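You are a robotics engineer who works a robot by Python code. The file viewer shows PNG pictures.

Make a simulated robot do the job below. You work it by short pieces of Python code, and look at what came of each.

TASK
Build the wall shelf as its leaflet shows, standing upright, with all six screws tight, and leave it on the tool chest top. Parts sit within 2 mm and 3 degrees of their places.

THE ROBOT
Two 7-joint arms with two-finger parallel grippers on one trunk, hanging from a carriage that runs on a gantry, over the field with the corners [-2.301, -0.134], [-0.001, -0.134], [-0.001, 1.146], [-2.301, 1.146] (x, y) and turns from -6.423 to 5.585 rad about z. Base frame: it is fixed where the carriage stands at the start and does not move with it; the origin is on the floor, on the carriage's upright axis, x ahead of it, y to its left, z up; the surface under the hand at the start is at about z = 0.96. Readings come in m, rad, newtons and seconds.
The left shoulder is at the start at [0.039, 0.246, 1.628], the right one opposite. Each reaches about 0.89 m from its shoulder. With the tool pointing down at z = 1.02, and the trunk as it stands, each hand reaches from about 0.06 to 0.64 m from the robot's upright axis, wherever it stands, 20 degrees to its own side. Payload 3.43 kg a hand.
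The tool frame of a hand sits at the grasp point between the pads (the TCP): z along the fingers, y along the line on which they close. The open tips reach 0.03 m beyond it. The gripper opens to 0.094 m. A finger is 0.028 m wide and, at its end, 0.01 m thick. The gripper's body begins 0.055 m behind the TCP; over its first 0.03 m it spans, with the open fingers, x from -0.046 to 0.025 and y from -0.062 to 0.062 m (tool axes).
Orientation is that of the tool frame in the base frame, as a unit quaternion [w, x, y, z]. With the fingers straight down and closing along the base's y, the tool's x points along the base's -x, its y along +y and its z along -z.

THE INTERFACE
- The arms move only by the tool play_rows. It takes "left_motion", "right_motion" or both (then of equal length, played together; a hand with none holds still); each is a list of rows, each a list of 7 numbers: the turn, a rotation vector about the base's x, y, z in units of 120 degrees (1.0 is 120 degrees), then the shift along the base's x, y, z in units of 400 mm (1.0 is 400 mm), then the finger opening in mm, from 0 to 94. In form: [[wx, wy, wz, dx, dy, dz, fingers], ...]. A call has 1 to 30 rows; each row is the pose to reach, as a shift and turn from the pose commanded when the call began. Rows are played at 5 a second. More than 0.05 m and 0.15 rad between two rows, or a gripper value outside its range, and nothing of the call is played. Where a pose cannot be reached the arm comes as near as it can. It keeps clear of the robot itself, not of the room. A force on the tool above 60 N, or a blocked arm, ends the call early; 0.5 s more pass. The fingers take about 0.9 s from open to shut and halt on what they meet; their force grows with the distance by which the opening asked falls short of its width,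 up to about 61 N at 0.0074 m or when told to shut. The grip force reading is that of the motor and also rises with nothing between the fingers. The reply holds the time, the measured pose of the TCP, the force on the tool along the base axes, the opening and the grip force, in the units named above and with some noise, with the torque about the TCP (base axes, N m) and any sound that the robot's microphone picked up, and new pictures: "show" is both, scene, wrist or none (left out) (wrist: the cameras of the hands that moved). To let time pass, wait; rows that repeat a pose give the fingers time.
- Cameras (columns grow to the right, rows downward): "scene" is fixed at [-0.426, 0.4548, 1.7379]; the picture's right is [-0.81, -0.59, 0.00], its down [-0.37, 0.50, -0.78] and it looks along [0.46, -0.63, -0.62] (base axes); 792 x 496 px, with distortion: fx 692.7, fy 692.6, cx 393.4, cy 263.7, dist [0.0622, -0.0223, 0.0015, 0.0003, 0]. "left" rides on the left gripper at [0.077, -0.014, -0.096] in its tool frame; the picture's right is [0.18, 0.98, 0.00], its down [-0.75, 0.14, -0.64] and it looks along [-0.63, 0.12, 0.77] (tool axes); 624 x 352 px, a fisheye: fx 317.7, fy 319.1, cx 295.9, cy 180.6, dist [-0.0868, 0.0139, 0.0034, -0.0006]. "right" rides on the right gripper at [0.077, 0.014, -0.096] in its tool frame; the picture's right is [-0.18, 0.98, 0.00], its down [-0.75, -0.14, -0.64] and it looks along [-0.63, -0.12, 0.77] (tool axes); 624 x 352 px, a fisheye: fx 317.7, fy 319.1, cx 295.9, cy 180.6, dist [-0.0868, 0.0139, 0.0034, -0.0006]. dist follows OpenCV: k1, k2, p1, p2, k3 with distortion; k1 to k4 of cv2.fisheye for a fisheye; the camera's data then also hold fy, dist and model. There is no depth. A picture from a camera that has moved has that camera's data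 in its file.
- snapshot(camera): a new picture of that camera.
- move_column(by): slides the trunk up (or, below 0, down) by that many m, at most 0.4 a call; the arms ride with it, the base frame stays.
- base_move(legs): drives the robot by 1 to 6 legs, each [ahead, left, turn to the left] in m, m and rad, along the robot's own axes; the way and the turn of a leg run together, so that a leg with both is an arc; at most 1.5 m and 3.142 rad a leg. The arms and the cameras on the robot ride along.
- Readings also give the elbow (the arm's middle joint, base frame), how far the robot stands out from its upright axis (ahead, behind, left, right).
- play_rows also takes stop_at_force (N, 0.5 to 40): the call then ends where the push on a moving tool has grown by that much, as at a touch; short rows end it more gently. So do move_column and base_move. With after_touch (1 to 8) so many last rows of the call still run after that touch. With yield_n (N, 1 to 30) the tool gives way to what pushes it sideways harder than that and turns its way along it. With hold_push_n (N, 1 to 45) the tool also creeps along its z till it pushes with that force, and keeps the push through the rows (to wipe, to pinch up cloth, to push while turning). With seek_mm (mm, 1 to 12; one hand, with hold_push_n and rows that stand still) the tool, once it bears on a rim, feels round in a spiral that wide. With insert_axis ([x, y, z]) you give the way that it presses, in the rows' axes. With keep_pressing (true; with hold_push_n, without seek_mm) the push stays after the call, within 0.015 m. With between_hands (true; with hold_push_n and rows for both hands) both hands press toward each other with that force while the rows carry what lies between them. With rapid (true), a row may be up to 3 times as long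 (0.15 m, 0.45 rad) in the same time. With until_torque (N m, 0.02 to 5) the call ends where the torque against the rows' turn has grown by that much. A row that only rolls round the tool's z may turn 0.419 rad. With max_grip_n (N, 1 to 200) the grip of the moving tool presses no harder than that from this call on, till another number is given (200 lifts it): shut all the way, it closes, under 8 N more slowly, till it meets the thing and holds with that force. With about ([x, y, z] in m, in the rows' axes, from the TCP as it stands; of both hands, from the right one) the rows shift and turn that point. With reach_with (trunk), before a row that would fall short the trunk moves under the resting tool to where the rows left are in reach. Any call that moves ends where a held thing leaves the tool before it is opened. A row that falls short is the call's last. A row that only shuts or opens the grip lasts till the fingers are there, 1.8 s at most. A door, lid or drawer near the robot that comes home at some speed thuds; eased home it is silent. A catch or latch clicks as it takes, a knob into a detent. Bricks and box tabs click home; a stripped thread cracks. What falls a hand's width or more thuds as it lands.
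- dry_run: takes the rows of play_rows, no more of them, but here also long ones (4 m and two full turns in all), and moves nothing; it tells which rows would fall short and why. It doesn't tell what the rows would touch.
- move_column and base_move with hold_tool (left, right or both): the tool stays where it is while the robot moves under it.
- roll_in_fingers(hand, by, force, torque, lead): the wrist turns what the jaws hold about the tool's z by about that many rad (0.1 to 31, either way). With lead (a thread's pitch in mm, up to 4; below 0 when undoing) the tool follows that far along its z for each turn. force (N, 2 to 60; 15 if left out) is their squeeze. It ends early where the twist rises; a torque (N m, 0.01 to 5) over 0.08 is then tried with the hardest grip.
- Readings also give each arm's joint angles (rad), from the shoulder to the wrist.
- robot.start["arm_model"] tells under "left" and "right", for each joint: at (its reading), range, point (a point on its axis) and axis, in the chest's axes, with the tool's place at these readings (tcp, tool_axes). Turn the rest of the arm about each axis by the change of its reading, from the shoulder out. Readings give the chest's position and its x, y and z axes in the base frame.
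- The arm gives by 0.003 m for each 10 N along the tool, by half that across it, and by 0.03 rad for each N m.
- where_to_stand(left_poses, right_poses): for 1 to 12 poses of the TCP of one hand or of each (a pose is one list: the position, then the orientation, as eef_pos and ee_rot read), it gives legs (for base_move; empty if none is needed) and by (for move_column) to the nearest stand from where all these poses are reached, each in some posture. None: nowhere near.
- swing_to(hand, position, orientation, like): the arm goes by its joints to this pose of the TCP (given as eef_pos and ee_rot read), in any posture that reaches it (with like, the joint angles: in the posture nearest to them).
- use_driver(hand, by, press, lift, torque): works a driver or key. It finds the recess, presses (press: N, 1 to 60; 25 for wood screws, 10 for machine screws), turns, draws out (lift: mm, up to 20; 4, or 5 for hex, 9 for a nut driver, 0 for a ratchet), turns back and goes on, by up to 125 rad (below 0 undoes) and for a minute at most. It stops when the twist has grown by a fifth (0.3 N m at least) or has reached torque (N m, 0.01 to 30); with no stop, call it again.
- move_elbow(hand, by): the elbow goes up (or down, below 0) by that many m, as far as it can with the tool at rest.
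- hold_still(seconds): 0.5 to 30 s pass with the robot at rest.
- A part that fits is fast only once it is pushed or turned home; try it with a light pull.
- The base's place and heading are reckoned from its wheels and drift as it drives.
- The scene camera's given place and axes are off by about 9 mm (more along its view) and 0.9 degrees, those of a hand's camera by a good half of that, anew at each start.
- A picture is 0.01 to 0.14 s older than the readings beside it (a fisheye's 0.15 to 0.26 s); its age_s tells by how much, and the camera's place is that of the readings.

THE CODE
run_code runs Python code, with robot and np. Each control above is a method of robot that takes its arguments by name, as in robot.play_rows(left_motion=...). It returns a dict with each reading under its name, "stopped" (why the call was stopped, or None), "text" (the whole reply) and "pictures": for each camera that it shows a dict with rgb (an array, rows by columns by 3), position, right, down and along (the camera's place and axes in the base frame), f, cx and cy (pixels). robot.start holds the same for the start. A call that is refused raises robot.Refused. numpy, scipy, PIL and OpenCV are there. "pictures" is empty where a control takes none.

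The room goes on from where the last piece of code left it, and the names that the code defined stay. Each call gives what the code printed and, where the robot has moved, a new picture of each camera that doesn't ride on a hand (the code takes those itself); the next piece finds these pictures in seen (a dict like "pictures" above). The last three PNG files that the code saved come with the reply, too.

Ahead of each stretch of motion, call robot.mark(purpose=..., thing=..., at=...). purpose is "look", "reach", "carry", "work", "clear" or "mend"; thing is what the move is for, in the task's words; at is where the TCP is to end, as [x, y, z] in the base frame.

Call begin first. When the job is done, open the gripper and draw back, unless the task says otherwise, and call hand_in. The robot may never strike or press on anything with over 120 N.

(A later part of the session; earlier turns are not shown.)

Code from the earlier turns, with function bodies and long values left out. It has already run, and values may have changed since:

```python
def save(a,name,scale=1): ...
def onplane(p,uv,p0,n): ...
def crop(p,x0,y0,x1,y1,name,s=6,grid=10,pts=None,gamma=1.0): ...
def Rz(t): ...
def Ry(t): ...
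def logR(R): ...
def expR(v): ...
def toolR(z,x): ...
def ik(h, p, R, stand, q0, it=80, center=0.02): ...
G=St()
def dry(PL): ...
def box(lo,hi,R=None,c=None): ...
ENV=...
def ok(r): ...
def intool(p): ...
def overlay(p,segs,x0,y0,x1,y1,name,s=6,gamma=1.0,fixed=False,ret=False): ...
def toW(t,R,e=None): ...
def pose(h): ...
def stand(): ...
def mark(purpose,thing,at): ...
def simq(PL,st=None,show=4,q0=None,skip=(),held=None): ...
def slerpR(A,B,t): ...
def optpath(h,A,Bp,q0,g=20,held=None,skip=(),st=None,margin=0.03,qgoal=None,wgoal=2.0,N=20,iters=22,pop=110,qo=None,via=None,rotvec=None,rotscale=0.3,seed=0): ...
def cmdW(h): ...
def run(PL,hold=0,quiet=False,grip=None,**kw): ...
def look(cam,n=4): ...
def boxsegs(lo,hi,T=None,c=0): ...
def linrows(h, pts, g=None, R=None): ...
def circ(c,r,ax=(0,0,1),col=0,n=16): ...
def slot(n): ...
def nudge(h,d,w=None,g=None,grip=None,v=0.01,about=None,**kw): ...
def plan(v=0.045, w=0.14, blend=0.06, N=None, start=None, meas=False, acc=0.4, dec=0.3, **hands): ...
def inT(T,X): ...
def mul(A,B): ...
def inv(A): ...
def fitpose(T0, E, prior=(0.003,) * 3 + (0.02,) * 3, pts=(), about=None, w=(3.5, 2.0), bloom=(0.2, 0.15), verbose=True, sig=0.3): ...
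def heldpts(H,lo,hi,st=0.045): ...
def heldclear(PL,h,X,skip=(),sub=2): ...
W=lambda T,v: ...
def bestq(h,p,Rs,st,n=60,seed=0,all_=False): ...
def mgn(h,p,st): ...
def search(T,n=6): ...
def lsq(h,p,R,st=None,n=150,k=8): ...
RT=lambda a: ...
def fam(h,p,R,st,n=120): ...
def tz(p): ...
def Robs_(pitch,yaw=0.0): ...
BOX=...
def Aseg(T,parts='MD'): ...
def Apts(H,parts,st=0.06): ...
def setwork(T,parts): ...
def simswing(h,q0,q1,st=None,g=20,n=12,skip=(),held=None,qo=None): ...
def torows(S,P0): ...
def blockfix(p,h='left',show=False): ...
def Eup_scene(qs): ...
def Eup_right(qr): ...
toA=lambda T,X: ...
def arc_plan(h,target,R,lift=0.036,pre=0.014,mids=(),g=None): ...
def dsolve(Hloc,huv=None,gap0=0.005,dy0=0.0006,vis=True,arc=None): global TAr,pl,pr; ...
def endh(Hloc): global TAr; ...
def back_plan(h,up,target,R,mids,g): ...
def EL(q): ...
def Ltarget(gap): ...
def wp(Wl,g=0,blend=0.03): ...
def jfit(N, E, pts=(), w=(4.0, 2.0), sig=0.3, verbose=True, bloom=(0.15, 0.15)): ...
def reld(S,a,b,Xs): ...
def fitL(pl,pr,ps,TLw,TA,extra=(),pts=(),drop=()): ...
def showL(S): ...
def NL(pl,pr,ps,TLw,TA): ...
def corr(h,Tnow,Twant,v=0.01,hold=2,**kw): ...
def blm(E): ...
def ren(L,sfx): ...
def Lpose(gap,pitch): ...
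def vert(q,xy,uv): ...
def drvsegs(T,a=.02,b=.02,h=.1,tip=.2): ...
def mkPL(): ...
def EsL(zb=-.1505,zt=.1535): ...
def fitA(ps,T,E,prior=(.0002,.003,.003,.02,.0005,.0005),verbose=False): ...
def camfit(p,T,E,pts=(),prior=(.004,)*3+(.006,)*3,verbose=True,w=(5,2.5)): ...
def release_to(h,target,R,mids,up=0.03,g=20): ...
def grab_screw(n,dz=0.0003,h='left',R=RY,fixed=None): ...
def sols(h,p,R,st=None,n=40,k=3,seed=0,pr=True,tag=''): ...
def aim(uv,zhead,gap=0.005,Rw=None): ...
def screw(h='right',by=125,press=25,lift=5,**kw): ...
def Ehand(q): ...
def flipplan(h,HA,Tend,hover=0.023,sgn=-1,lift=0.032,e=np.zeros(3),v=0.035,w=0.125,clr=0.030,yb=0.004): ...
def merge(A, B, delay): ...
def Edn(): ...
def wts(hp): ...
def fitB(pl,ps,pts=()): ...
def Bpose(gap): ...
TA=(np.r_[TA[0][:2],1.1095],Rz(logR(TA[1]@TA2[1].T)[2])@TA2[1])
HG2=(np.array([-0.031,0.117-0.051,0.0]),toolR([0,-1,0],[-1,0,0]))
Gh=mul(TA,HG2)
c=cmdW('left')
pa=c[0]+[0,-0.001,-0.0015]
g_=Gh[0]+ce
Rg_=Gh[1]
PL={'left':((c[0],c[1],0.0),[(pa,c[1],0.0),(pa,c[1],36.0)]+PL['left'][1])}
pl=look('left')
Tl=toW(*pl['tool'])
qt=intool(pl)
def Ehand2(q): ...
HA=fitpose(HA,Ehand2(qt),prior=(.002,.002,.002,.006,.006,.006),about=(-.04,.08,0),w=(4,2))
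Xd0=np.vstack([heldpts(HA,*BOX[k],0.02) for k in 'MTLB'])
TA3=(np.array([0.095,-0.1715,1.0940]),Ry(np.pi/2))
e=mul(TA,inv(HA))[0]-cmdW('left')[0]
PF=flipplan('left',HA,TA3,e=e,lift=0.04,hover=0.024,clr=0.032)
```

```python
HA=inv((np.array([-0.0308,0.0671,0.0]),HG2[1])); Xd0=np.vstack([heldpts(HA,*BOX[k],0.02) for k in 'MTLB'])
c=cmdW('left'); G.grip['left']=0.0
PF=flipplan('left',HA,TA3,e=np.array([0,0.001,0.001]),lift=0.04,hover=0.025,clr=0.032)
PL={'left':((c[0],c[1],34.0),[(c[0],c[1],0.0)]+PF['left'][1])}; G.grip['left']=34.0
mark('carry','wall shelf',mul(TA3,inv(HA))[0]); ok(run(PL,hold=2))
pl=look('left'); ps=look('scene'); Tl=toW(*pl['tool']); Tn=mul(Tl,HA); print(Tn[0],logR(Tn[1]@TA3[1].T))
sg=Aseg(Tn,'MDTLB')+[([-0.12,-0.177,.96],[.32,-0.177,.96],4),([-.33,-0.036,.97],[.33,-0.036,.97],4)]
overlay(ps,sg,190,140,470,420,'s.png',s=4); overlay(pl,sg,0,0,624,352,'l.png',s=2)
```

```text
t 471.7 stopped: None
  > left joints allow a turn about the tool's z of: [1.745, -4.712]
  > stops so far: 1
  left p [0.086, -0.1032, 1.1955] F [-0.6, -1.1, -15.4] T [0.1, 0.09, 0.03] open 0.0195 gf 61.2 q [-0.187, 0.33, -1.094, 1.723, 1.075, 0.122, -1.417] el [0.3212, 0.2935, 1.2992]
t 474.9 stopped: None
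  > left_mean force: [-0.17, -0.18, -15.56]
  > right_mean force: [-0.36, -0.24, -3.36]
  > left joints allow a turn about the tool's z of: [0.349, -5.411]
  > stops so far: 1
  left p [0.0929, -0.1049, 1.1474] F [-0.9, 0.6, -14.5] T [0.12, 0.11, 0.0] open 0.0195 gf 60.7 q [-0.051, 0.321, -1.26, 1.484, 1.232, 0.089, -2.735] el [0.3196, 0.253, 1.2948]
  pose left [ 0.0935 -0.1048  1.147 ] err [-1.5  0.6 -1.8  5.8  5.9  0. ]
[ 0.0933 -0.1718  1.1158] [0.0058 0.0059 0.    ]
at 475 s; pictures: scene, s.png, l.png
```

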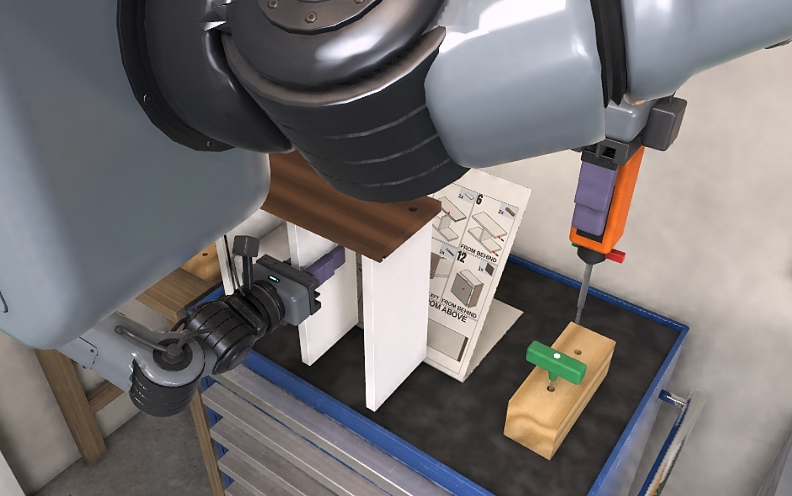

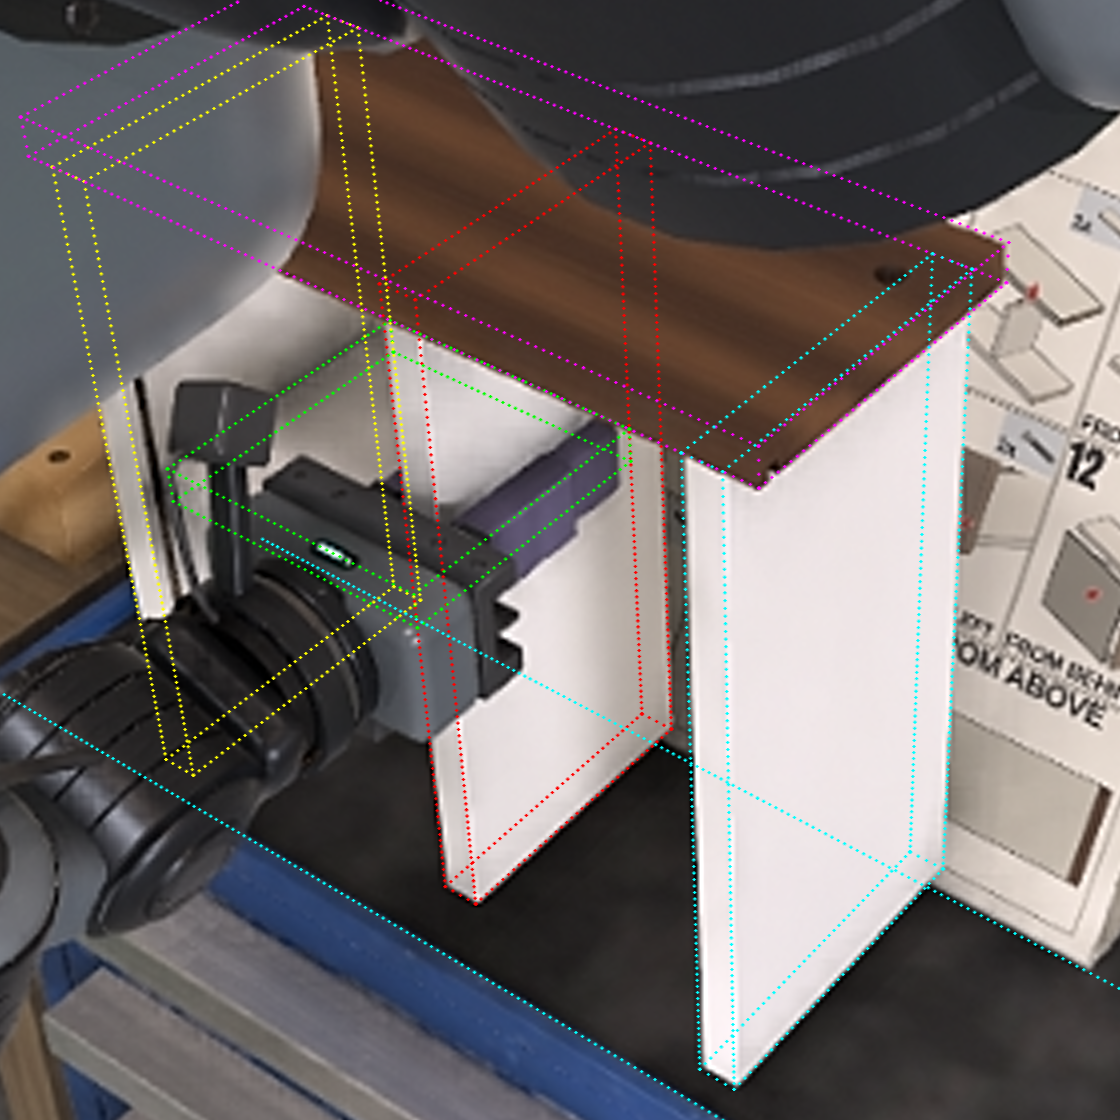

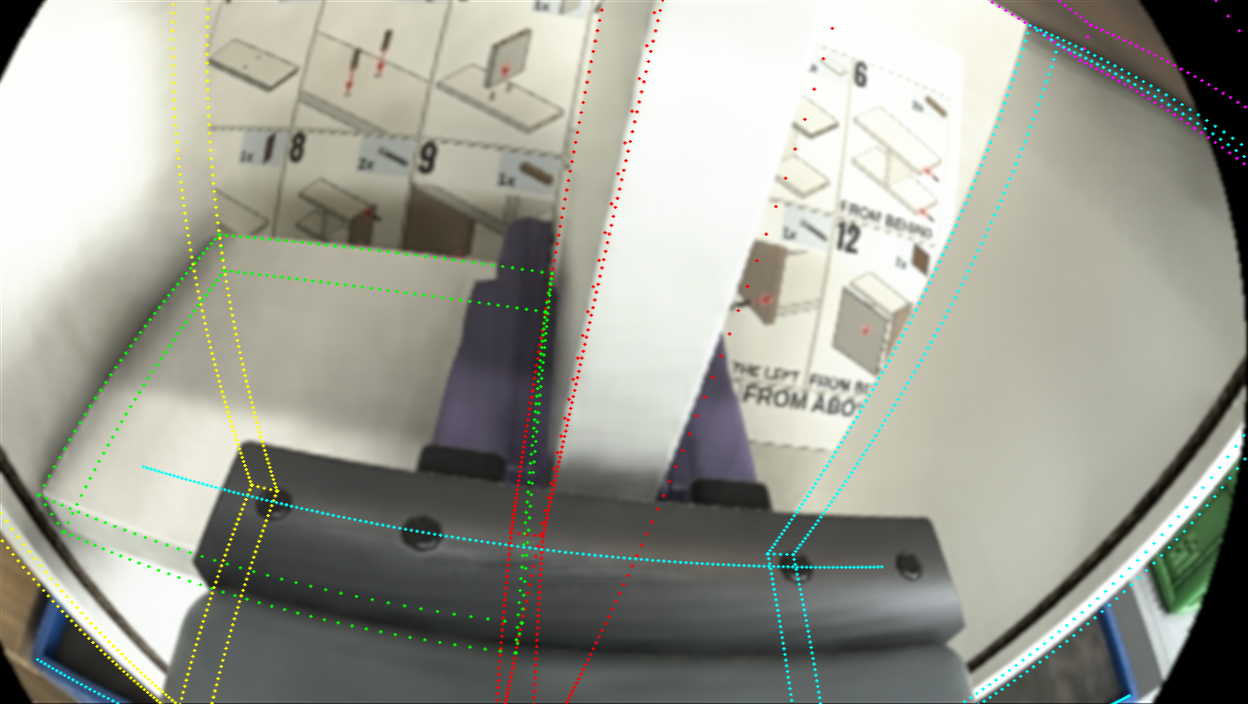

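```python
zb=-.1498; BOX['L']=([-.150,0,zb],[-.135,.130,.153])
def Eup2(): return [('s','A',[.135,.01,-.1375],[.135,.12,-.1375]),('s','A',[-.08,0,-.1375],[.10,0,-.1375]),('s','A',[-.1,.13,-.1225],[.125,.13,-.1225]),('s','A',[.135,.01,-.0075],[.135,.11,-.0075]),('s','A',[.06,.117,.0075],[.125,.117,.0075]),('s','A',[-.135,.13,-.11],[-.135,.13,-.02]),('s','A',[-.135,.02,zb],[-.135,.115,zb]),('s','A',[-.11,.13,.1415],[-.06,.13,.1415])]
Tf=fitA(ps,Tn,Eup2(),prior=(.0015,.002,.002,.008,.008,.008),verbose=True); w=logR(Tf[1]@TA3[1].T); print(Tf[0],w, W(Tf,[.135,0,0]),W(Tf,[.135,.13,-.13]),W(Tf,[.135,.13,.134]))
```

```text
s [-0.  0.  0. -0. -0. -0.]
A [ 1.47 -0.61  0.89 -7.44 -1.55 -4.97]
bloom -0.03 [(14, 0.09, 0.08), (14, 0.13, 0.2), (14, -0.1, 0.09), (14, -0.09, 0.06), (14, -0.05, 0.07), (14, 0.01, 0.31), (14, 0.01, 0.07), None]
[ 0.0947 -0.1729  1.1145] [0.0009 0.0043 0.0075] [ 0.0941 -0.1727  0.9795] [-0.0369 -0.0437  0.9802] [ 0.2271 -0.0418  0.9791]
at 475 s; pictures: none, as the robot has not moved
```

```python
p0,R0=cmdW('left'); R1=expR(np.array([-0.001,-0.004,-0.004]))@R0
r=run(linrows('left',[(p0+[0,0.0007,-0.014],0.007),(p0+[0,0.0007,-0.0245],0.0035)],R=R1),hold=2)
ps=look('scene'); TA=fitA(ps,(np.r_[Tf[0][:2],1.094],Rz(0.003)@Ry(np.pi/2)),Eup2(),prior=(.0005,.003,.003,.01,.001,.001),verbose=True); print(TA[0],logR(TA[1]@TA3[1].T))
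setwork(TA,'MDTLB'); G.held['left']=None
RX=toolR([0,0,-1],[0,-1,0]); c=cmdW('left'); pa=c[0]; pb=pa-c[1][:,2]*0.102
hv=np.r_[slot('b3')[:2],1.072]+[-0.0045,0.001,0]
PL=plan(start={'left':(pa,c[1],36.0)},left=[(pb,c[1],36,0.016),(np.array([0.30,0.015,1.13]),slerpR(c[1],RX,0.2),30,0.07),(np.array([0.42,-0.13,1.135]),slerpR(c[1],RX,0.75),20,0.06),(hv,RX,20)])
PL={'left':((c[0],c[1],0.0),[(pa,c[1],36.0)]+PL['left'][1])}
qs=simq(PL,show=1); r=dry(PL)
```

```text
t 476.6 stopped: None
  > left_mean force: [0.29, 0.26, -6.46]
  > right_mean force: [-0.3, -0.1, -3.39]
  > left joints allow a turn about the tool's z of: [0.349, -5.061]
  > stops so far: 1
  left p [0.0952, -0.1066, 1.1257] F [-1.2, 0.6, -1.1] T [0.97, 0.05, 0.35] open 0.0195 gf 61.0 q [-0.04, 0.284, -1.267, 1.37, 1.244, 0.113, -2.67] el [0.3093, 0.2448, 1.2931]
  pose left [ 0.0939 -0.1057  1.1257] err [-1.1 -1.   1.4  4.7  3.3  6. ]
s [ 0.  0.  0. -0. -0.  0.]
A [ 0.3  -1.34 -0.21 -1.91 -0.04 -0.19]
bloom -0.19 [(14, 0.09, 0.06), (14, 0.04, 0.27), (14, -0.16, 0.06), (14, -0.1, 0.08), (14, 0.21, 0.13), (14, -0.19, 0.19), (14, 0.13, 0.06), (3, -1.11, 0.58)]
[ 0.0946 -0.1743  1.0937] [-0.0002 -0.      0.0049]
left
  0 [ 0.095 -0.105  1.124] e0.000 mg0.22 [-0.04  0.29 -1.27  1.36  1.24  0.12 -2.66] el[0.31 0.25 1.29] w_M 0.001 oth0.37 cg0.179 
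  1 [ 0.095 -0.091  1.124] e0.000 mg0.20 [-0.06  0.29 -1.28  1.38  1.26  0.14 -2.67] el[0.31 0.26 1.3 ] w_D 0.007 oth0.37 cg0.179 
  2 [ 0.095 -0.06   1.124] e0.000 mg0.16 [-0.11  0.31 -1.3   1.4   1.31  0.17 -2.68] el[0.32 0.27 1.3 ] w_D 0.007 oth0.38 cg0.177 
  3 [ 0.096 -0.016  1.124] e0.000 mg0.10 [-0.18  0.32 -1.34  1.43  1.37  0.22 -2.68] el[0.32 0.3  1.3 ] w_D 0.011 oth0.38 cg0.173 
  4 [0.132 0.    1.125] e0.000 mg0.10 [-0.21  0.44 -1.34  1.54  1.37  0.17 -2.68] el[0.36 0.31 1.31] w_M 0.025 oth0.38 cg0.176 
  5 [0.176 0.004 1.126] e0.000 mg0.13 [-0.23  0.58 -1.33  1.66  1.34  0.1  -2.66] el[0.4  0.31 1.33] w_T 0.021 oth0.38 cg0.179 
  6 [0.221 0.008 1.128] e0.000 mg0.16 [-0.24  0.72 -1.32  1.75  1.31  0.03 -2.61] el[0.44 0.31 1.36] w_T 0.018 oth0.38 cg0.182 
  7 [0.265 0.009 1.129] e0.000 mg0.21 [-0.25  0.86 -1.3   1.83  1.26 -0.06 -2.55] el[0.48 0.31 1.39] w_T 0.018 oth0.38 cg0.185 
  8 [ 0.306 -0.003  1.13 ] e0.000 mg0.32 [-0.23  1.01 -1.28  1.92  1.14 -0.2  -2.46] el[0.51 0.29 1.43] w_T 0.044 oth0.38 cg0.188 
  9 [ 0.332 -0.023  1.131] e0.000 mg0.50 [-0.17  1.13 -1.24  1.99  0.97 -0.37 -2.35] el[0.54 0.27 1.46] w_T 0.062 oth0.38 cg0.189 
  10 [ 0.351 -0.047  1.132] e0.000 mg0.48 [-0.08  1.23 -1.2   2.03  0.71 -0.51 -2.18] el[0.55 0.26 1.49] w_T 0.056 oth0.38 cg0.187 
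  11 [ 0.37  -0.07   1.133] e0.000 mg0.48 [ 0.02  1.31 -1.13  2.04  0.36 -0.6  -1.95] el[0.56 0.24 1.51] w_L 0.062 oth0.38 cg0.182 
  12 [ 0.39  -0.093  1.134] e0.000 mg0.52 [ 0.14  1.33 -1.05  2.   -0.05 -0.61 -1.7 ] el[0.57 0.23 1.52] w_L 0.079 oth0.38 cg0.176 
  13 [ 0.406 -0.118  1.131] e0.000 mg0.62 [ 0.27  1.28 -0.98  1.9  -0.44 -0.56 -1.54] el[0.56 0.21 1.52] block 0.078 oth0.38 cg0.174 
  14 [ 0.416 -0.145  1.121] e0.000 mg0.71 [ 0.41  1.16 -0.94  1.73 -0.76 -0.51 -1.47] el[0.55 0.18 1.49] block 0.069 oth0.38 cg0.174 
  15 [ 0.419 -0.174  1.104] e0.000 mg0.47 [ 0.54  0.99 -0.94  1.48 -0.99 -0.48 -1.49] el[0.52 0.13 1.46] block 0.052 oth0.38 cg0.175 
  16 [ 0.418 -0.199  1.087] e0.000 mg0.35 [ 0.66  0.84 -0.97  1.22 -1.12 -0.47 -1.55] el[0.49 0.09 1.45] block 0.035 oth0.38 cg0.177 
  17 [ 0.418 -0.214  1.076] e0.000 mg0.29 [ 0.74  0.74 -1.    1.02 -1.17 -0.45 -1.61] el[0.46 0.06 1.44] block 0.026 oth0.38 cg0.178 
  18 [ 0.418 -0.219  1.072] e0.000 mg0.28 [ 0.77  0.7  -1.01  0.94 -1.19 -0.45 -1.64] el[0.45 0.05 1.44] block 0.022 oth0.38 cg0.179 
19 rows; dry: every row is in reach
at 477 s; pictures: scene
```

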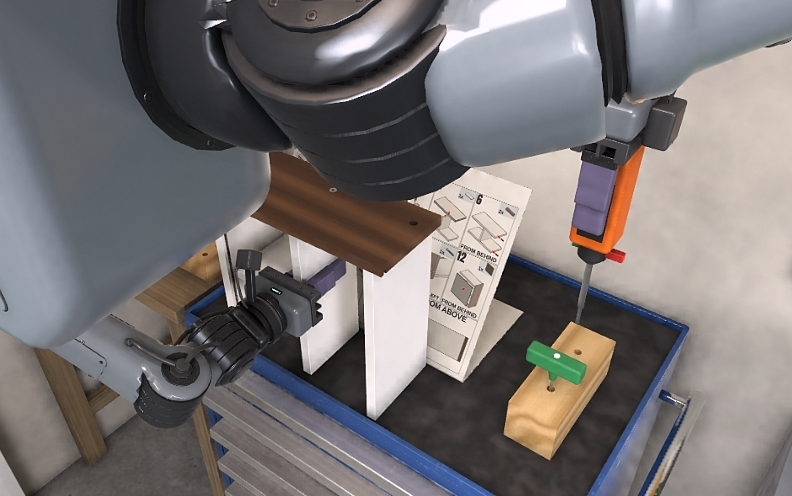

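```python
mark('reach','screw',hv); ok(run(PL,hold=1))
pl=look('left'); ps=look('scene'); pt,Rt=blockfix(pl,'left'); print(pt,logR(Rt@RX.T))
crop(pl,220,20,380,180,'l.png',s=5)
TA=fitA(ps,TA,Eup2()+[('s','A',[.135,.01,.1265],[.135,.12,.1265]),('s','A',[-.05,.13,.1415],[.1,.13,.1415])],prior=(.0005,.003,.003,.01,.001,.001),verbose=True); print(TA[0],logR(TA[1]@TA3[1].T)); setwork(TA,'MDTLB')
HBs=W(TA,[-.15,.0345,-.130]); overlay(ps,Aseg(TA,'MDTLB')+circ(HBs,.005,col=1),200,150,470,430,'s.png',s=4); print(HBs)
```

```text
t 482.9 stopped: None
  > left joints allow a turn about the tool's z of: [2.094, -6.283]
  > stops so far: 1
  left p [0.4186, -0.2191, 1.0718] F [-1.1, 0.0, -0.2] T [0.03, 0.05, -0.05] open 0.0202 gf 0.1 q [0.728, 0.67, -0.883, 0.915, -1.211, -0.529, -1.702] el [0.4472, 0.0482, 1.4322]
  pose left [ 0.4179 -0.2197  1.0715] err [ 0.  -0.4 -0.5  3.  -1.5  1.5]
5 marks [9. 1.]
shift [ 4.55  0.23  0.39 -1.15  0.44 -6.06] sd [0.36 0.38 0.52 1.94 1.97 1.65] res [ 0.4 -0.2 -0.8 -0.2 -0.6  0.1 -0.1 -0.7  0.7  1. ]
[ 0.4229 -0.2195  1.0718] [ 0.0019 -0.0011 -0.0046]
s [-0. -0. -0.  0.  0. -0.]
A [-0.2   0.89  0.47 -3.58 -0.6  -0.18]
bloom -0.21 [(14, -0.07, 0.04), (14, -0.05, 0.09), (14, -0.17, 0.1), (14, -0.23, 0.07), (14, 0.1, 0.07), (14, -0.17, 0.04), (14, 0.14, 0.05), (4, -0.48, 0.31), (13, 0.51, 0.06), (14, 0.16, 0.07)]
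[ 0.0953 -0.1737  1.0939] [-0.0004 -0.0006  0.0085]
[-0.0351 -0.1402  1.2438]
at 483 s; pictures: scene, l.png, s.png
```

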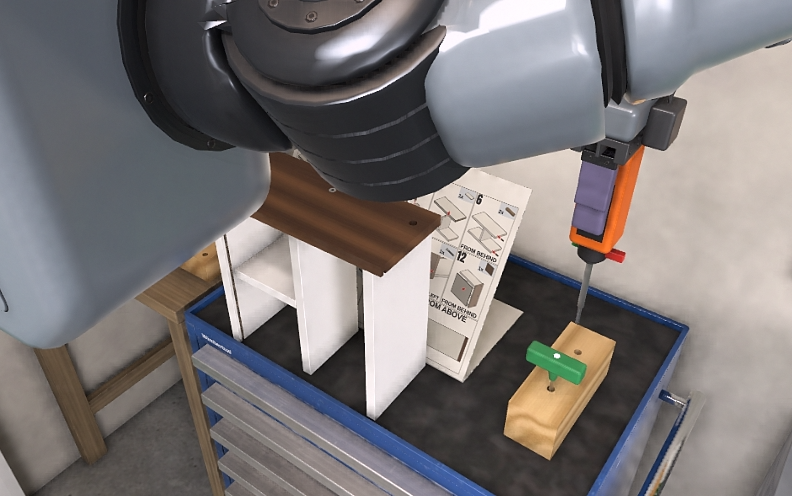

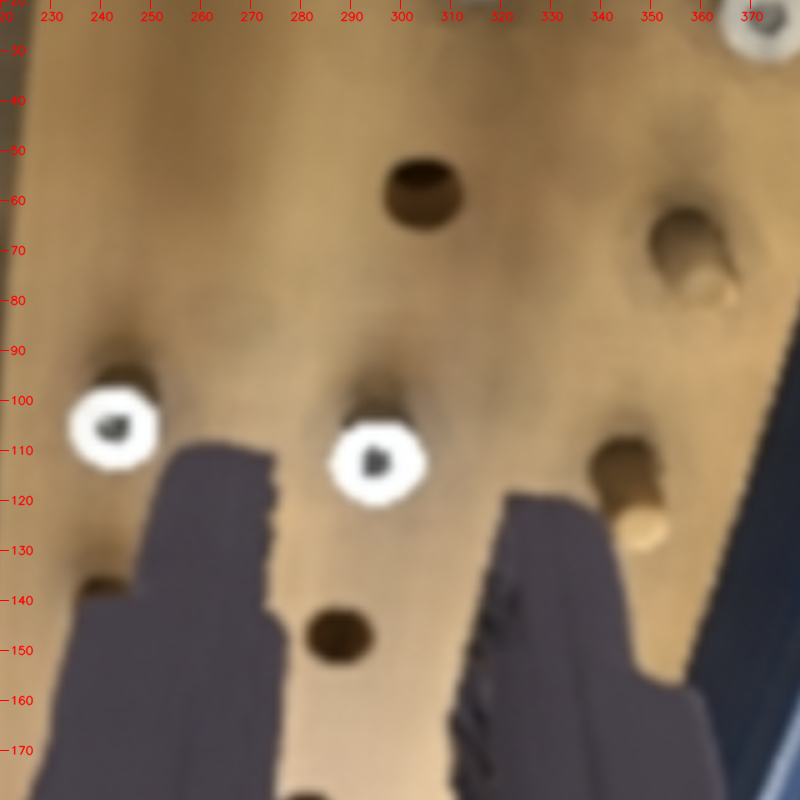

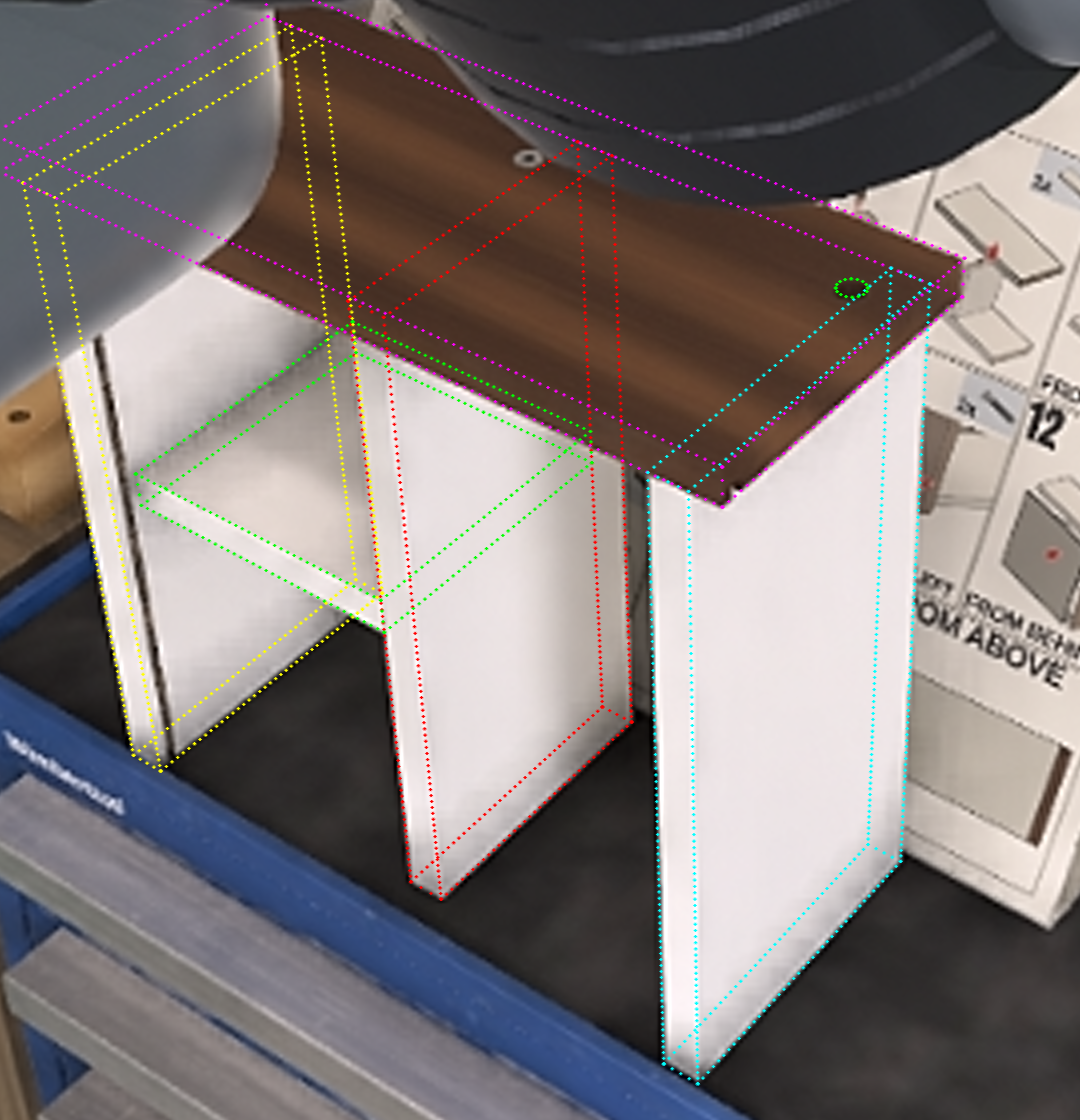

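```python
p_=grab_screw('b3',R=RX,fixed=(pt,Rt))
tg=HBs+[0.0045,0,0.0235+0.050+0.008]
PL=arc_plan('left',tg,RX,lift=0.058,mids=[(0.40,-0.18,1.27),(0.26,-0.15,1.37),(0.05,-0.14,1.36)])
qs=simq(PL,show=2); r=dry(PL)
```

```text
2 marks [11.  2.]
shift [ 4.53 -0.78  0.46 -0.15  0.27 -1.49] sd [0.32 0.49 0.79 1.99 1.98 1.91] res [ 0.4  0.5 -0.4 -0.5]
gripped 0.0092 15.1 true [ 0.4224 -0.2204  1.0388] [ 0.0033 -0.0012 -0.0012] head in tool [-0.      0.      0.0242] F [0.5, -0.2, 0.2]
left
  1 [ 0.422 -0.22   1.068] e0.000 mg0.27 [ 0.73  0.67 -0.89  0.89 -1.2  -0.52 -1.72] el[0.44 0.05 1.43] block 0.018 oth0.38 cg0.179 | held block -0.025
  3 [ 0.416 -0.21   1.143] e0.000 mg0.04 [ 0.73  0.78 -0.81  1.18 -1.43 -0.55 -1.49] el[0.47 0.07 1.45] leaf 0.077 oth0.38 cg0.173 | held block 0.050
  4 [ 0.411 -0.2    1.186] e0.013 mg0.00 [ 0.81  0.87 -0.91  1.35 -1.47 -0.45 -1.32] el[0.5  0.07 1.48] leaf 0.096 oth0.38 cg0.173 | held block 0.093
  5 [ 0.4   -0.19   1.227] e0.017 mg0.00 [ 0.98  0.97 -1.11  1.52 -1.47 -0.32 -1.16] el[0.51 0.07 1.52] w_L 0.092 oth0.38 cg0.175 | held leaf 0.108
  6 [ 0.382 -0.18   1.266] e0.017 mg0.00 [ 1.18  1.02 -1.32  1.67 -1.47 -0.21 -1.  ] el[0.52 0.06 1.56] w_L 0.099 oth0.38 cg0.178 | held leaf 0.117
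  7 [ 0.354 -0.171  1.3  ] e0.014 mg0.00 [ 1.38  1.02 -1.5   1.8  -1.47 -0.12 -0.85] el[0.52 0.05 1.59] w_L 0.086 oth0.38 cg0.180 | held w_L 0.096
  8 [ 0.32  -0.163  1.327] e0.009 mg0.00 [ 1.54  0.98 -1.64  1.9  -1.47 -0.04 -0.71] el[0.52 0.04 1.62] w_L 0.071 oth0.38 cg0.182 | held w_L 0.064
  9 [ 0.281 -0.156  1.347] e0.004 mg0.00 [ 1.65  0.91 -1.72  1.97 -1.47  0.01 -0.56] el[0.5  0.02 1.64] w_L 0.073 oth0.38 cg0.184 | held w_L 0.040
  11 [ 0.195 -0.147  1.366] e0.000 mg0.00 [ 1.71  0.7  -1.73  2.02 -1.47  0.07 -0.31] el[ 0.45 -0.03  1.66] w_L 0.090 oth0.29 cg0.186 | held w_L 0.047
  13 [ 0.107 -0.143  1.362] e0.000 mg0.01 [ 1.69  0.46 -1.7   1.95 -1.46  0.07 -0.13] el[ 0.38 -0.07  1.66] w_L 0.086 oth0.21 cg0.186 | held w_L 0.043
  15 [ 0.02  -0.14   1.352] e0.000 mg0.02 [ 1.66  0.21 -1.7   1.8  -1.44  0.06 -0.03] el[ 0.3  -0.09  1.65] w_L 0.076 oth0.12 cg0.186 | held w_L 0.033
  17 [-0.03  -0.14   1.333] e0.000 mg0.05 [ 1.63  0.06 -1.72  1.66 -1.42  0.04 -0.02] el[ 0.25 -0.1   1.64] w_L 0.057 oth0.07 cg0.185 | held w_L 0.014
  18 [-0.031 -0.14   1.325] e0.000 mg0.06 [ 1.62  0.05 -1.73  1.66 -1.41  0.03 -0.02] el[ 0.25 -0.1   1.64] w_L 0.049 oth0.07 cg0.185 | held w_L 0.006
19 rows; dry: every row is in reach
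at 485 s; pictures: scene
```

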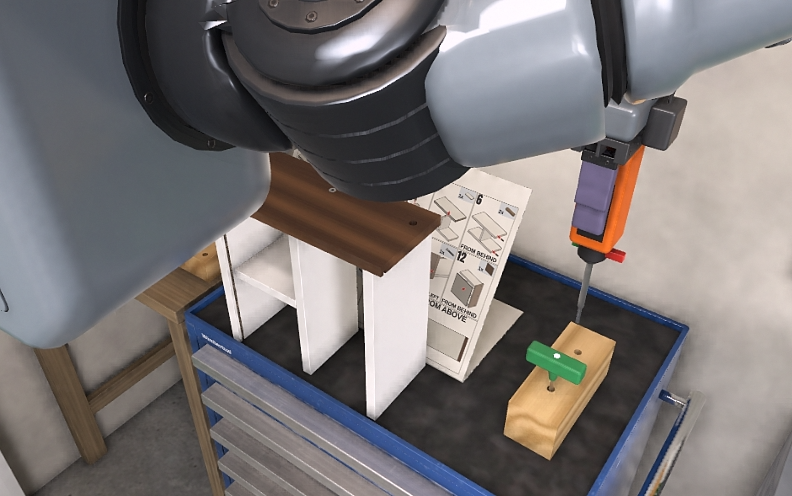

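```python
mark('carry','screw',tg); ok(run(PL,hold=2))
pl=look('left'); ps=look('scene'); qt=intool(pl)
sg=circ(HBs,.005,col=1)+boxsegs(*BOX['L'],TA,2)
overlay(pl,sg,100,0,480,240,'l.png',s=3); crop(pl,270,75,325,135,'l2.png',s=13,grid=5,gamma=0.7)
overlay(ps,circ(HBs,.005,col=1),380,175,450,245,'s.png',s=10)
```

```text
t 489.3 stopped: None
  > left_mean force: [-0.11, -0.2, -0.23]
  > right_mean force: [0.18, 0.35, -3.27]
  > left joints allow a turn about the tool's z of: [3.491, -2.967]
  > stops so far: 1
  left p [-0.0352, -0.1415, 1.3238] F [-0.9, 0.2, 0.3] T [-0.03, -0.03, -0.03] open 0.0084 gf 40.3 q [1.808, -0.01, -1.955, 1.686, -1.159, 0.192, 0.077] el [0.2264, -0.0913, 1.6957]
  pose left [-0.0355 -0.141   1.3237] err [-4.9 -0.8 -1.6 -0.1  0.7  9.7]
at 489 s; pictures: scene, l.png, l2.png, s.png
```

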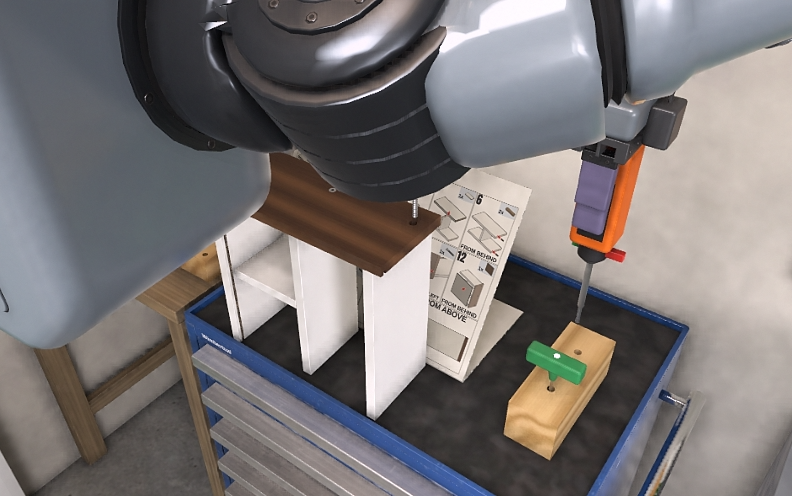

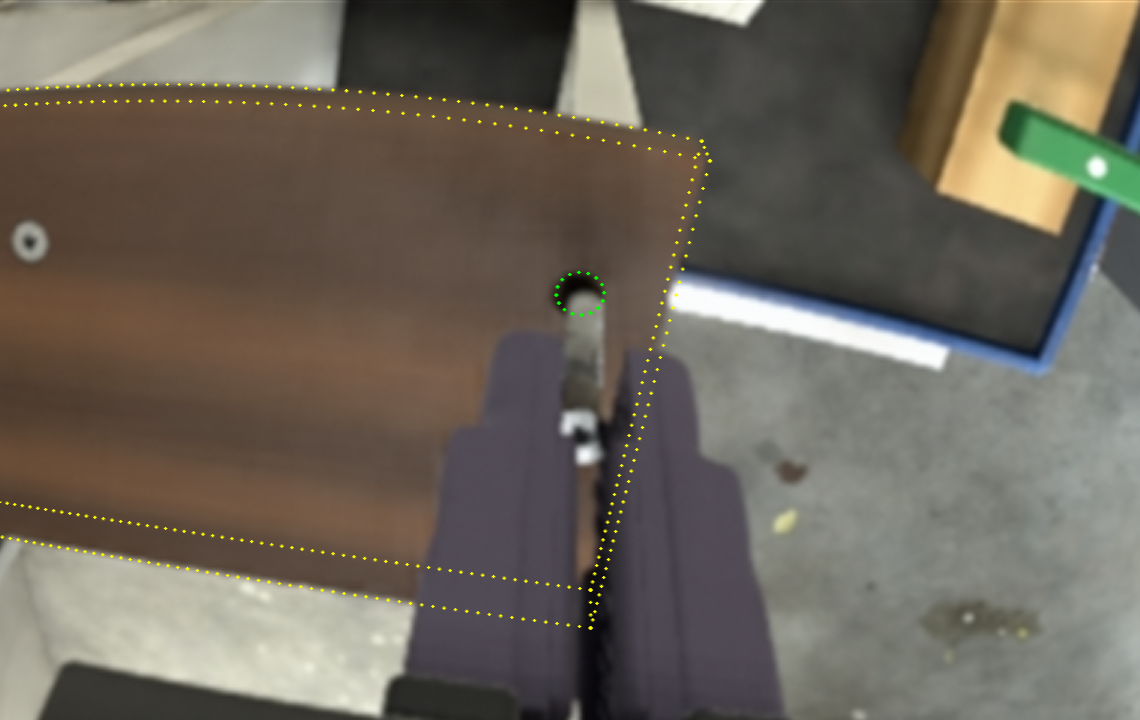

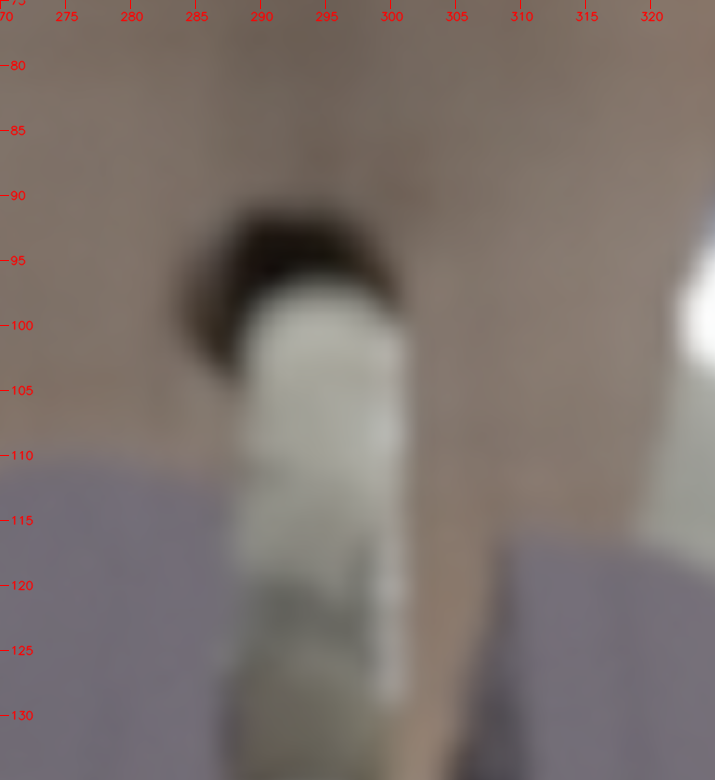

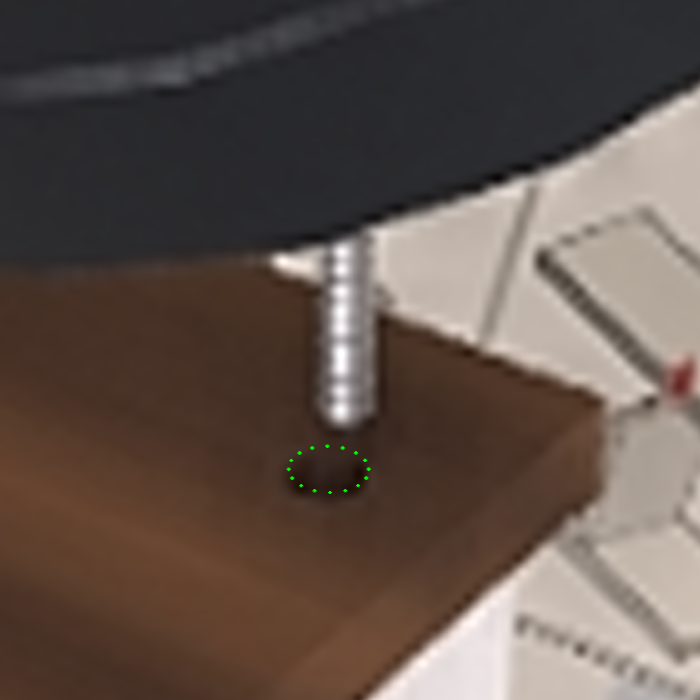

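```python
import inspect
p_,R_=pose('left'); zh=p_[2]+0.0007-HBs[2]
X=onplane(qt,[(292.3,98.3)],[0,0,zh],[0,0,1])[0]; print(zh,X)
tip=np.array([0.0018,0.0001,0.0737]); d=R_@np.array([X[0]-tip[0],X[1]-tip[1],0]); d[2]=-0.003; print(d*1000, cmdW('left')[0])
mark('carry','screw',p_+d)
ok(nudge('left',d,hold=2,quiet=True))
pl=look('left'); ps=look('scene'); qt=intool(pl)
print(pose('left')[0])
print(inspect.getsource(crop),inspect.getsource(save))
```

```text
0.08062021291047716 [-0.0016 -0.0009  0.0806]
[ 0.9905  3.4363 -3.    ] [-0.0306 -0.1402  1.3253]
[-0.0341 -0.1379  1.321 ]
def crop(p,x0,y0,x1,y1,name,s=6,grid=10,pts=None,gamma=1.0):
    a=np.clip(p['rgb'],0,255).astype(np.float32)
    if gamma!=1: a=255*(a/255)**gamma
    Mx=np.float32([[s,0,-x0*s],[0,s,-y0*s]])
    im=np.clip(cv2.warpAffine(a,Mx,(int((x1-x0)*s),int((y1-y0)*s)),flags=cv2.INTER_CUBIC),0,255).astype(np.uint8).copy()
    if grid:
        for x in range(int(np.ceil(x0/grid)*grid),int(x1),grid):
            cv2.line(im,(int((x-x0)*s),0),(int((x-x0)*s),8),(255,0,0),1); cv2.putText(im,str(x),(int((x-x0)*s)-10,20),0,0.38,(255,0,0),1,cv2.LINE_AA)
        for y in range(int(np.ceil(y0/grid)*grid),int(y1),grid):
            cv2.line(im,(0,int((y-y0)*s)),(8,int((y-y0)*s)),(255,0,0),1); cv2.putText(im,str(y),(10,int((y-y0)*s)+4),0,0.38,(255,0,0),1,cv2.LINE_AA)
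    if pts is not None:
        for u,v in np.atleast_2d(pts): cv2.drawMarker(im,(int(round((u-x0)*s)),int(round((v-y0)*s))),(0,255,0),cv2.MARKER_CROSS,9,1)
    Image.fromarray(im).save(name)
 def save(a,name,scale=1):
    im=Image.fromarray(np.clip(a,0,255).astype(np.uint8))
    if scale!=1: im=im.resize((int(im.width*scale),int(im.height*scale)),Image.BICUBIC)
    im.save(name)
at 490 s; pictures: scene
```

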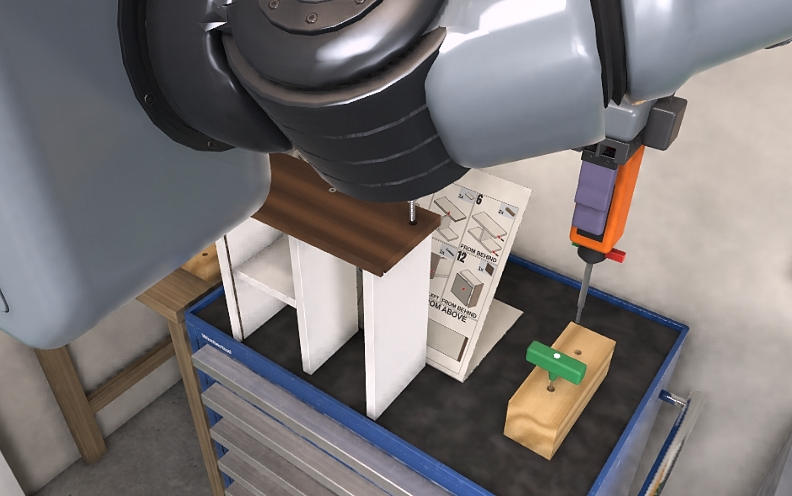

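```python
crop(pl,265,70,325,130,'a.png',s=12,grid=5); crop(ps,392,195,436,239,'b.png',s=14,grid=5)
```

```text
at 490 s; pictures: a.png, b.png
```

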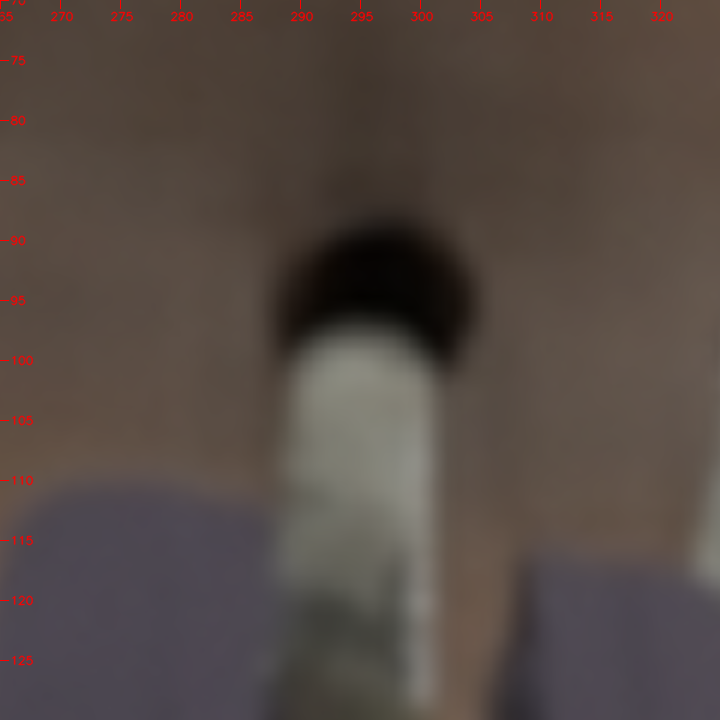

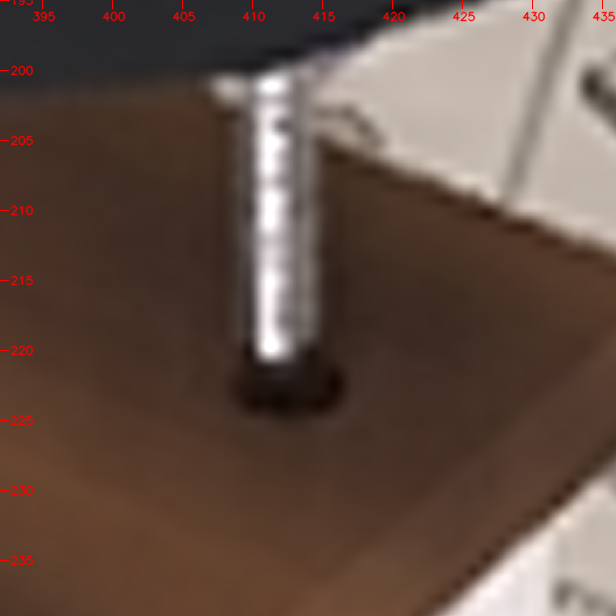

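```python
p_,R_=pose('left'); zh=p_[2]+0.0007-HBs[2]
X=onplane(qt,[(296.2,96.2)],[0,0,zh],[0,0,1])[0]; print(zh,X)
d=np.array([-0.0006,-0.0003,0]); c0=cmdW('left')[0]
tgt=c0+d+[0,0,-(zh-0.057)]
mark('carry','screw',p_+tgt-c0)
r=run(linrows('left',[(c0+d+[0,0,-0.002],0.003),(tgt,0.004)]),stop_at_force=5,quiet=True)
print(r['stopped'],r['left_force'],pose('left')[0], pose('left')[0][2]+0.0007-HBs[2])
pl=look('left'); crop(pl,255,60,345,150,'a.png',s=8,grid=10)
```

```text
0.07791259454297261 [0.0015 0.001  0.0779]
None [0.3, -0.3, 0.8] [-0.0349 -0.1381  1.3002] 0.057153860224547604
at 492 s; pictures: scene, a.png
```

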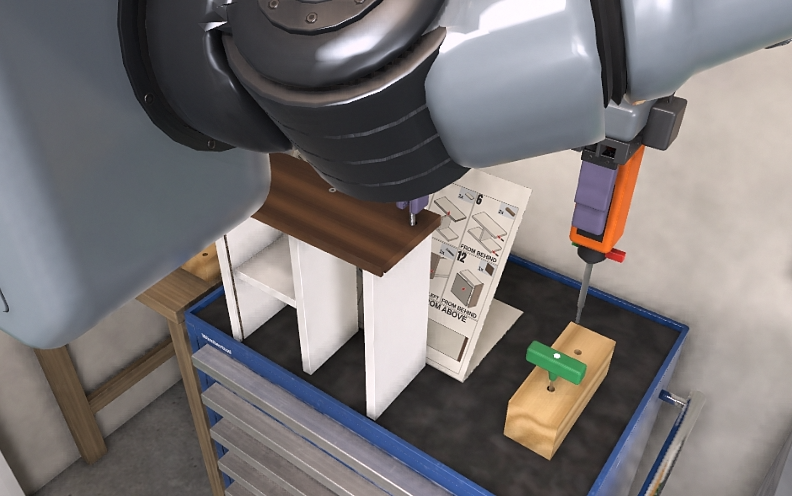

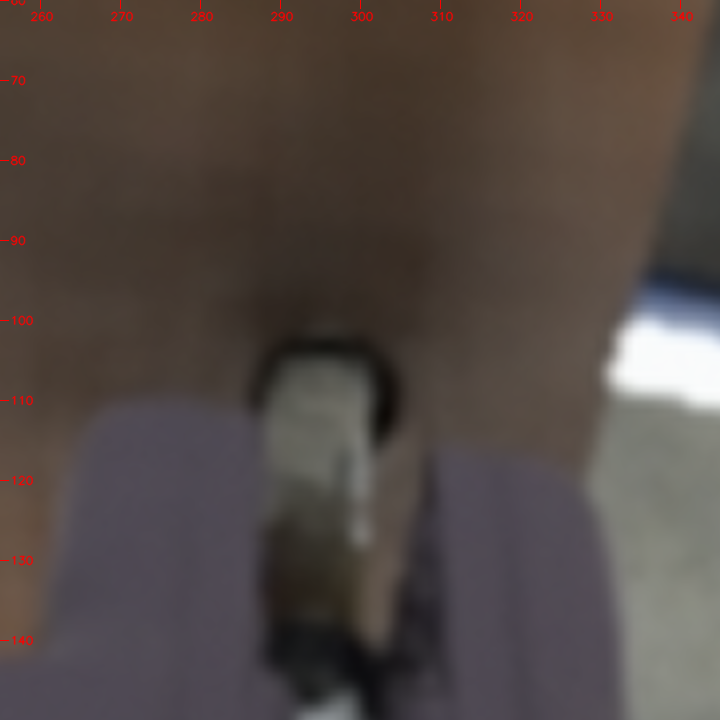

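```python
ENV['screw']=box([HBs[0]-0.005,HBs[1]-0.005,HBs[2]],[HBs[0]+0.005,HBs[1]+0.005,HBs[2]+0.034])
Pg=mul(TA,HG2); print(Pg[0],Pg[1].round(3)); print(G.r['left_joint angles'], stand())
Ppre=(Pg[0]+[0,0.075,0],Pg[1])
sg=sols('left',*Pg,tag='grip'); sp=sols('left',*Ppre,tag='pre')
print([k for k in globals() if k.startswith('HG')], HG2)
```

```text
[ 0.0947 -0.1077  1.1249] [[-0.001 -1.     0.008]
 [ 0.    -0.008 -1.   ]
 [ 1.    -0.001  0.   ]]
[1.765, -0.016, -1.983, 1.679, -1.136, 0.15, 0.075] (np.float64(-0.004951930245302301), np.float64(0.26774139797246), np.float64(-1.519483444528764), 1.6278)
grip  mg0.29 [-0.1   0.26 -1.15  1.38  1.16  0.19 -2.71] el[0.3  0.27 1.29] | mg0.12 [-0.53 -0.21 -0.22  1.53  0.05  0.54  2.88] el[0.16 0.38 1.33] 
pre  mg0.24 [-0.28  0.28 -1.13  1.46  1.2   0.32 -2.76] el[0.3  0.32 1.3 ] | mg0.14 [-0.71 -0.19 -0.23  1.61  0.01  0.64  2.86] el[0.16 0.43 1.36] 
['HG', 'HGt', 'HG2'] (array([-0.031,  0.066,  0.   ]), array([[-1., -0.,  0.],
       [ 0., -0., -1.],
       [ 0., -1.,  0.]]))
at 492 s; pictures: none, as the robot has not moved
```

```python
p0,R0=cmdW('left'); G.held['left']=None
A0=(p0+[0,0,0.03],R0); q0=ik('left',A0[0],A0[1],stand(),np.array(G.r['left_joint angles']),30,0.0)[0]
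Wl=optpath('left',A0,Ppre,q0,g=35,via=[0.15,0.02,0.03],qgoal=sp[0][1],iters=30)
PL=plan(start={'left':(p0,R0,20.)},left=[(A0[0],R0,20,0.012)]+wp(Wl,40)); PL={'left':((p0,R0,G.grip['left']),[(p0,R0,20.)]+PL['left'][1])}
simq(PL,show=3); dry(PL)
```

```text
opt cost 10.70 min clear 0.033 q end [-0.21  0.3  -1.23  1.44  1.28  0.26 -2.72]
left
  2 [-0.015 -0.141  1.334] e0.000 mg0.34 [ 1.82  0.1  -1.94  1.78 -1.12  0.18  0.03] el[ 0.26 -0.09  1.7 ] screw 0.027 oth0.10 cg0.189 
  5 [ 0.091 -0.166  1.346] e0.000 mg0.58 [ 1.78  0.63 -1.98  1.91 -0.86  0.29 -0.48] el[ 0.43 -0.04  1.68] w_L 0.060 oth0.23 cg0.192 
  8 [ 0.204 -0.196  1.336] e0.000 mg0.51 [ 1.69  0.93 -2.06  1.7  -0.67  0.72 -1.02] el[0.51 0.03 1.64] w_L 0.048 oth0.36 cg0.190 
  11 [ 0.306 -0.201  1.273] e0.000 mg0.48 [ 1.42  0.99 -2.09  1.33 -0.37  1.16 -1.39] el[0.52 0.05 1.58] w_L 0.036 oth0.38 cg0.173 
  14 [ 0.34  -0.123  1.175] e0.000 mg0.74 [ 0.82  1.06 -1.77  1.2   0.09  1.27 -1.56] el[0.53 0.12 1.49] w_L 0.060 oth0.38 cg0.163 
  17 [ 0.306 -0.016  1.106] e0.000 mg0.89 [ 0.18  1.03 -1.41  1.27  0.54  1.12 -1.69] el[0.52 0.21 1.43] w_T 0.042 oth0.38 cg0.164 
  20 [0.239 0.036 1.085] e0.000 mg0.60 [-0.12  0.9  -1.33  1.41  0.87  0.77 -1.91] el[0.49 0.27 1.39] w_T 0.032 oth0.38 cg0.168 
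  23 [0.17  0.021 1.097] e0.000 mg0.40 [-0.22  0.69 -1.31  1.52  1.07  0.43 -2.26] el[0.43 0.3  1.35] w_D 0.034 oth0.38 cg0.172 
  26 [ 0.109 -0.021  1.119] e0.000 mg0.22 [-0.21  0.39 -1.26  1.48  1.25  0.26 -2.63] el[0.34 0.31 1.31] w_D 0.001 oth0.38 cg0.174 
  28 [ 0.095 -0.033  1.125] e0.000 mg0.17 [-0.21  0.3  -1.25  1.44  1.3   0.25 -2.71] el[0.31 0.3  1.3 ] w_D 0.008 oth0.38 cg0.174 
29 rows; dry: every row is in reach
at 492 s; pictures: scene
```

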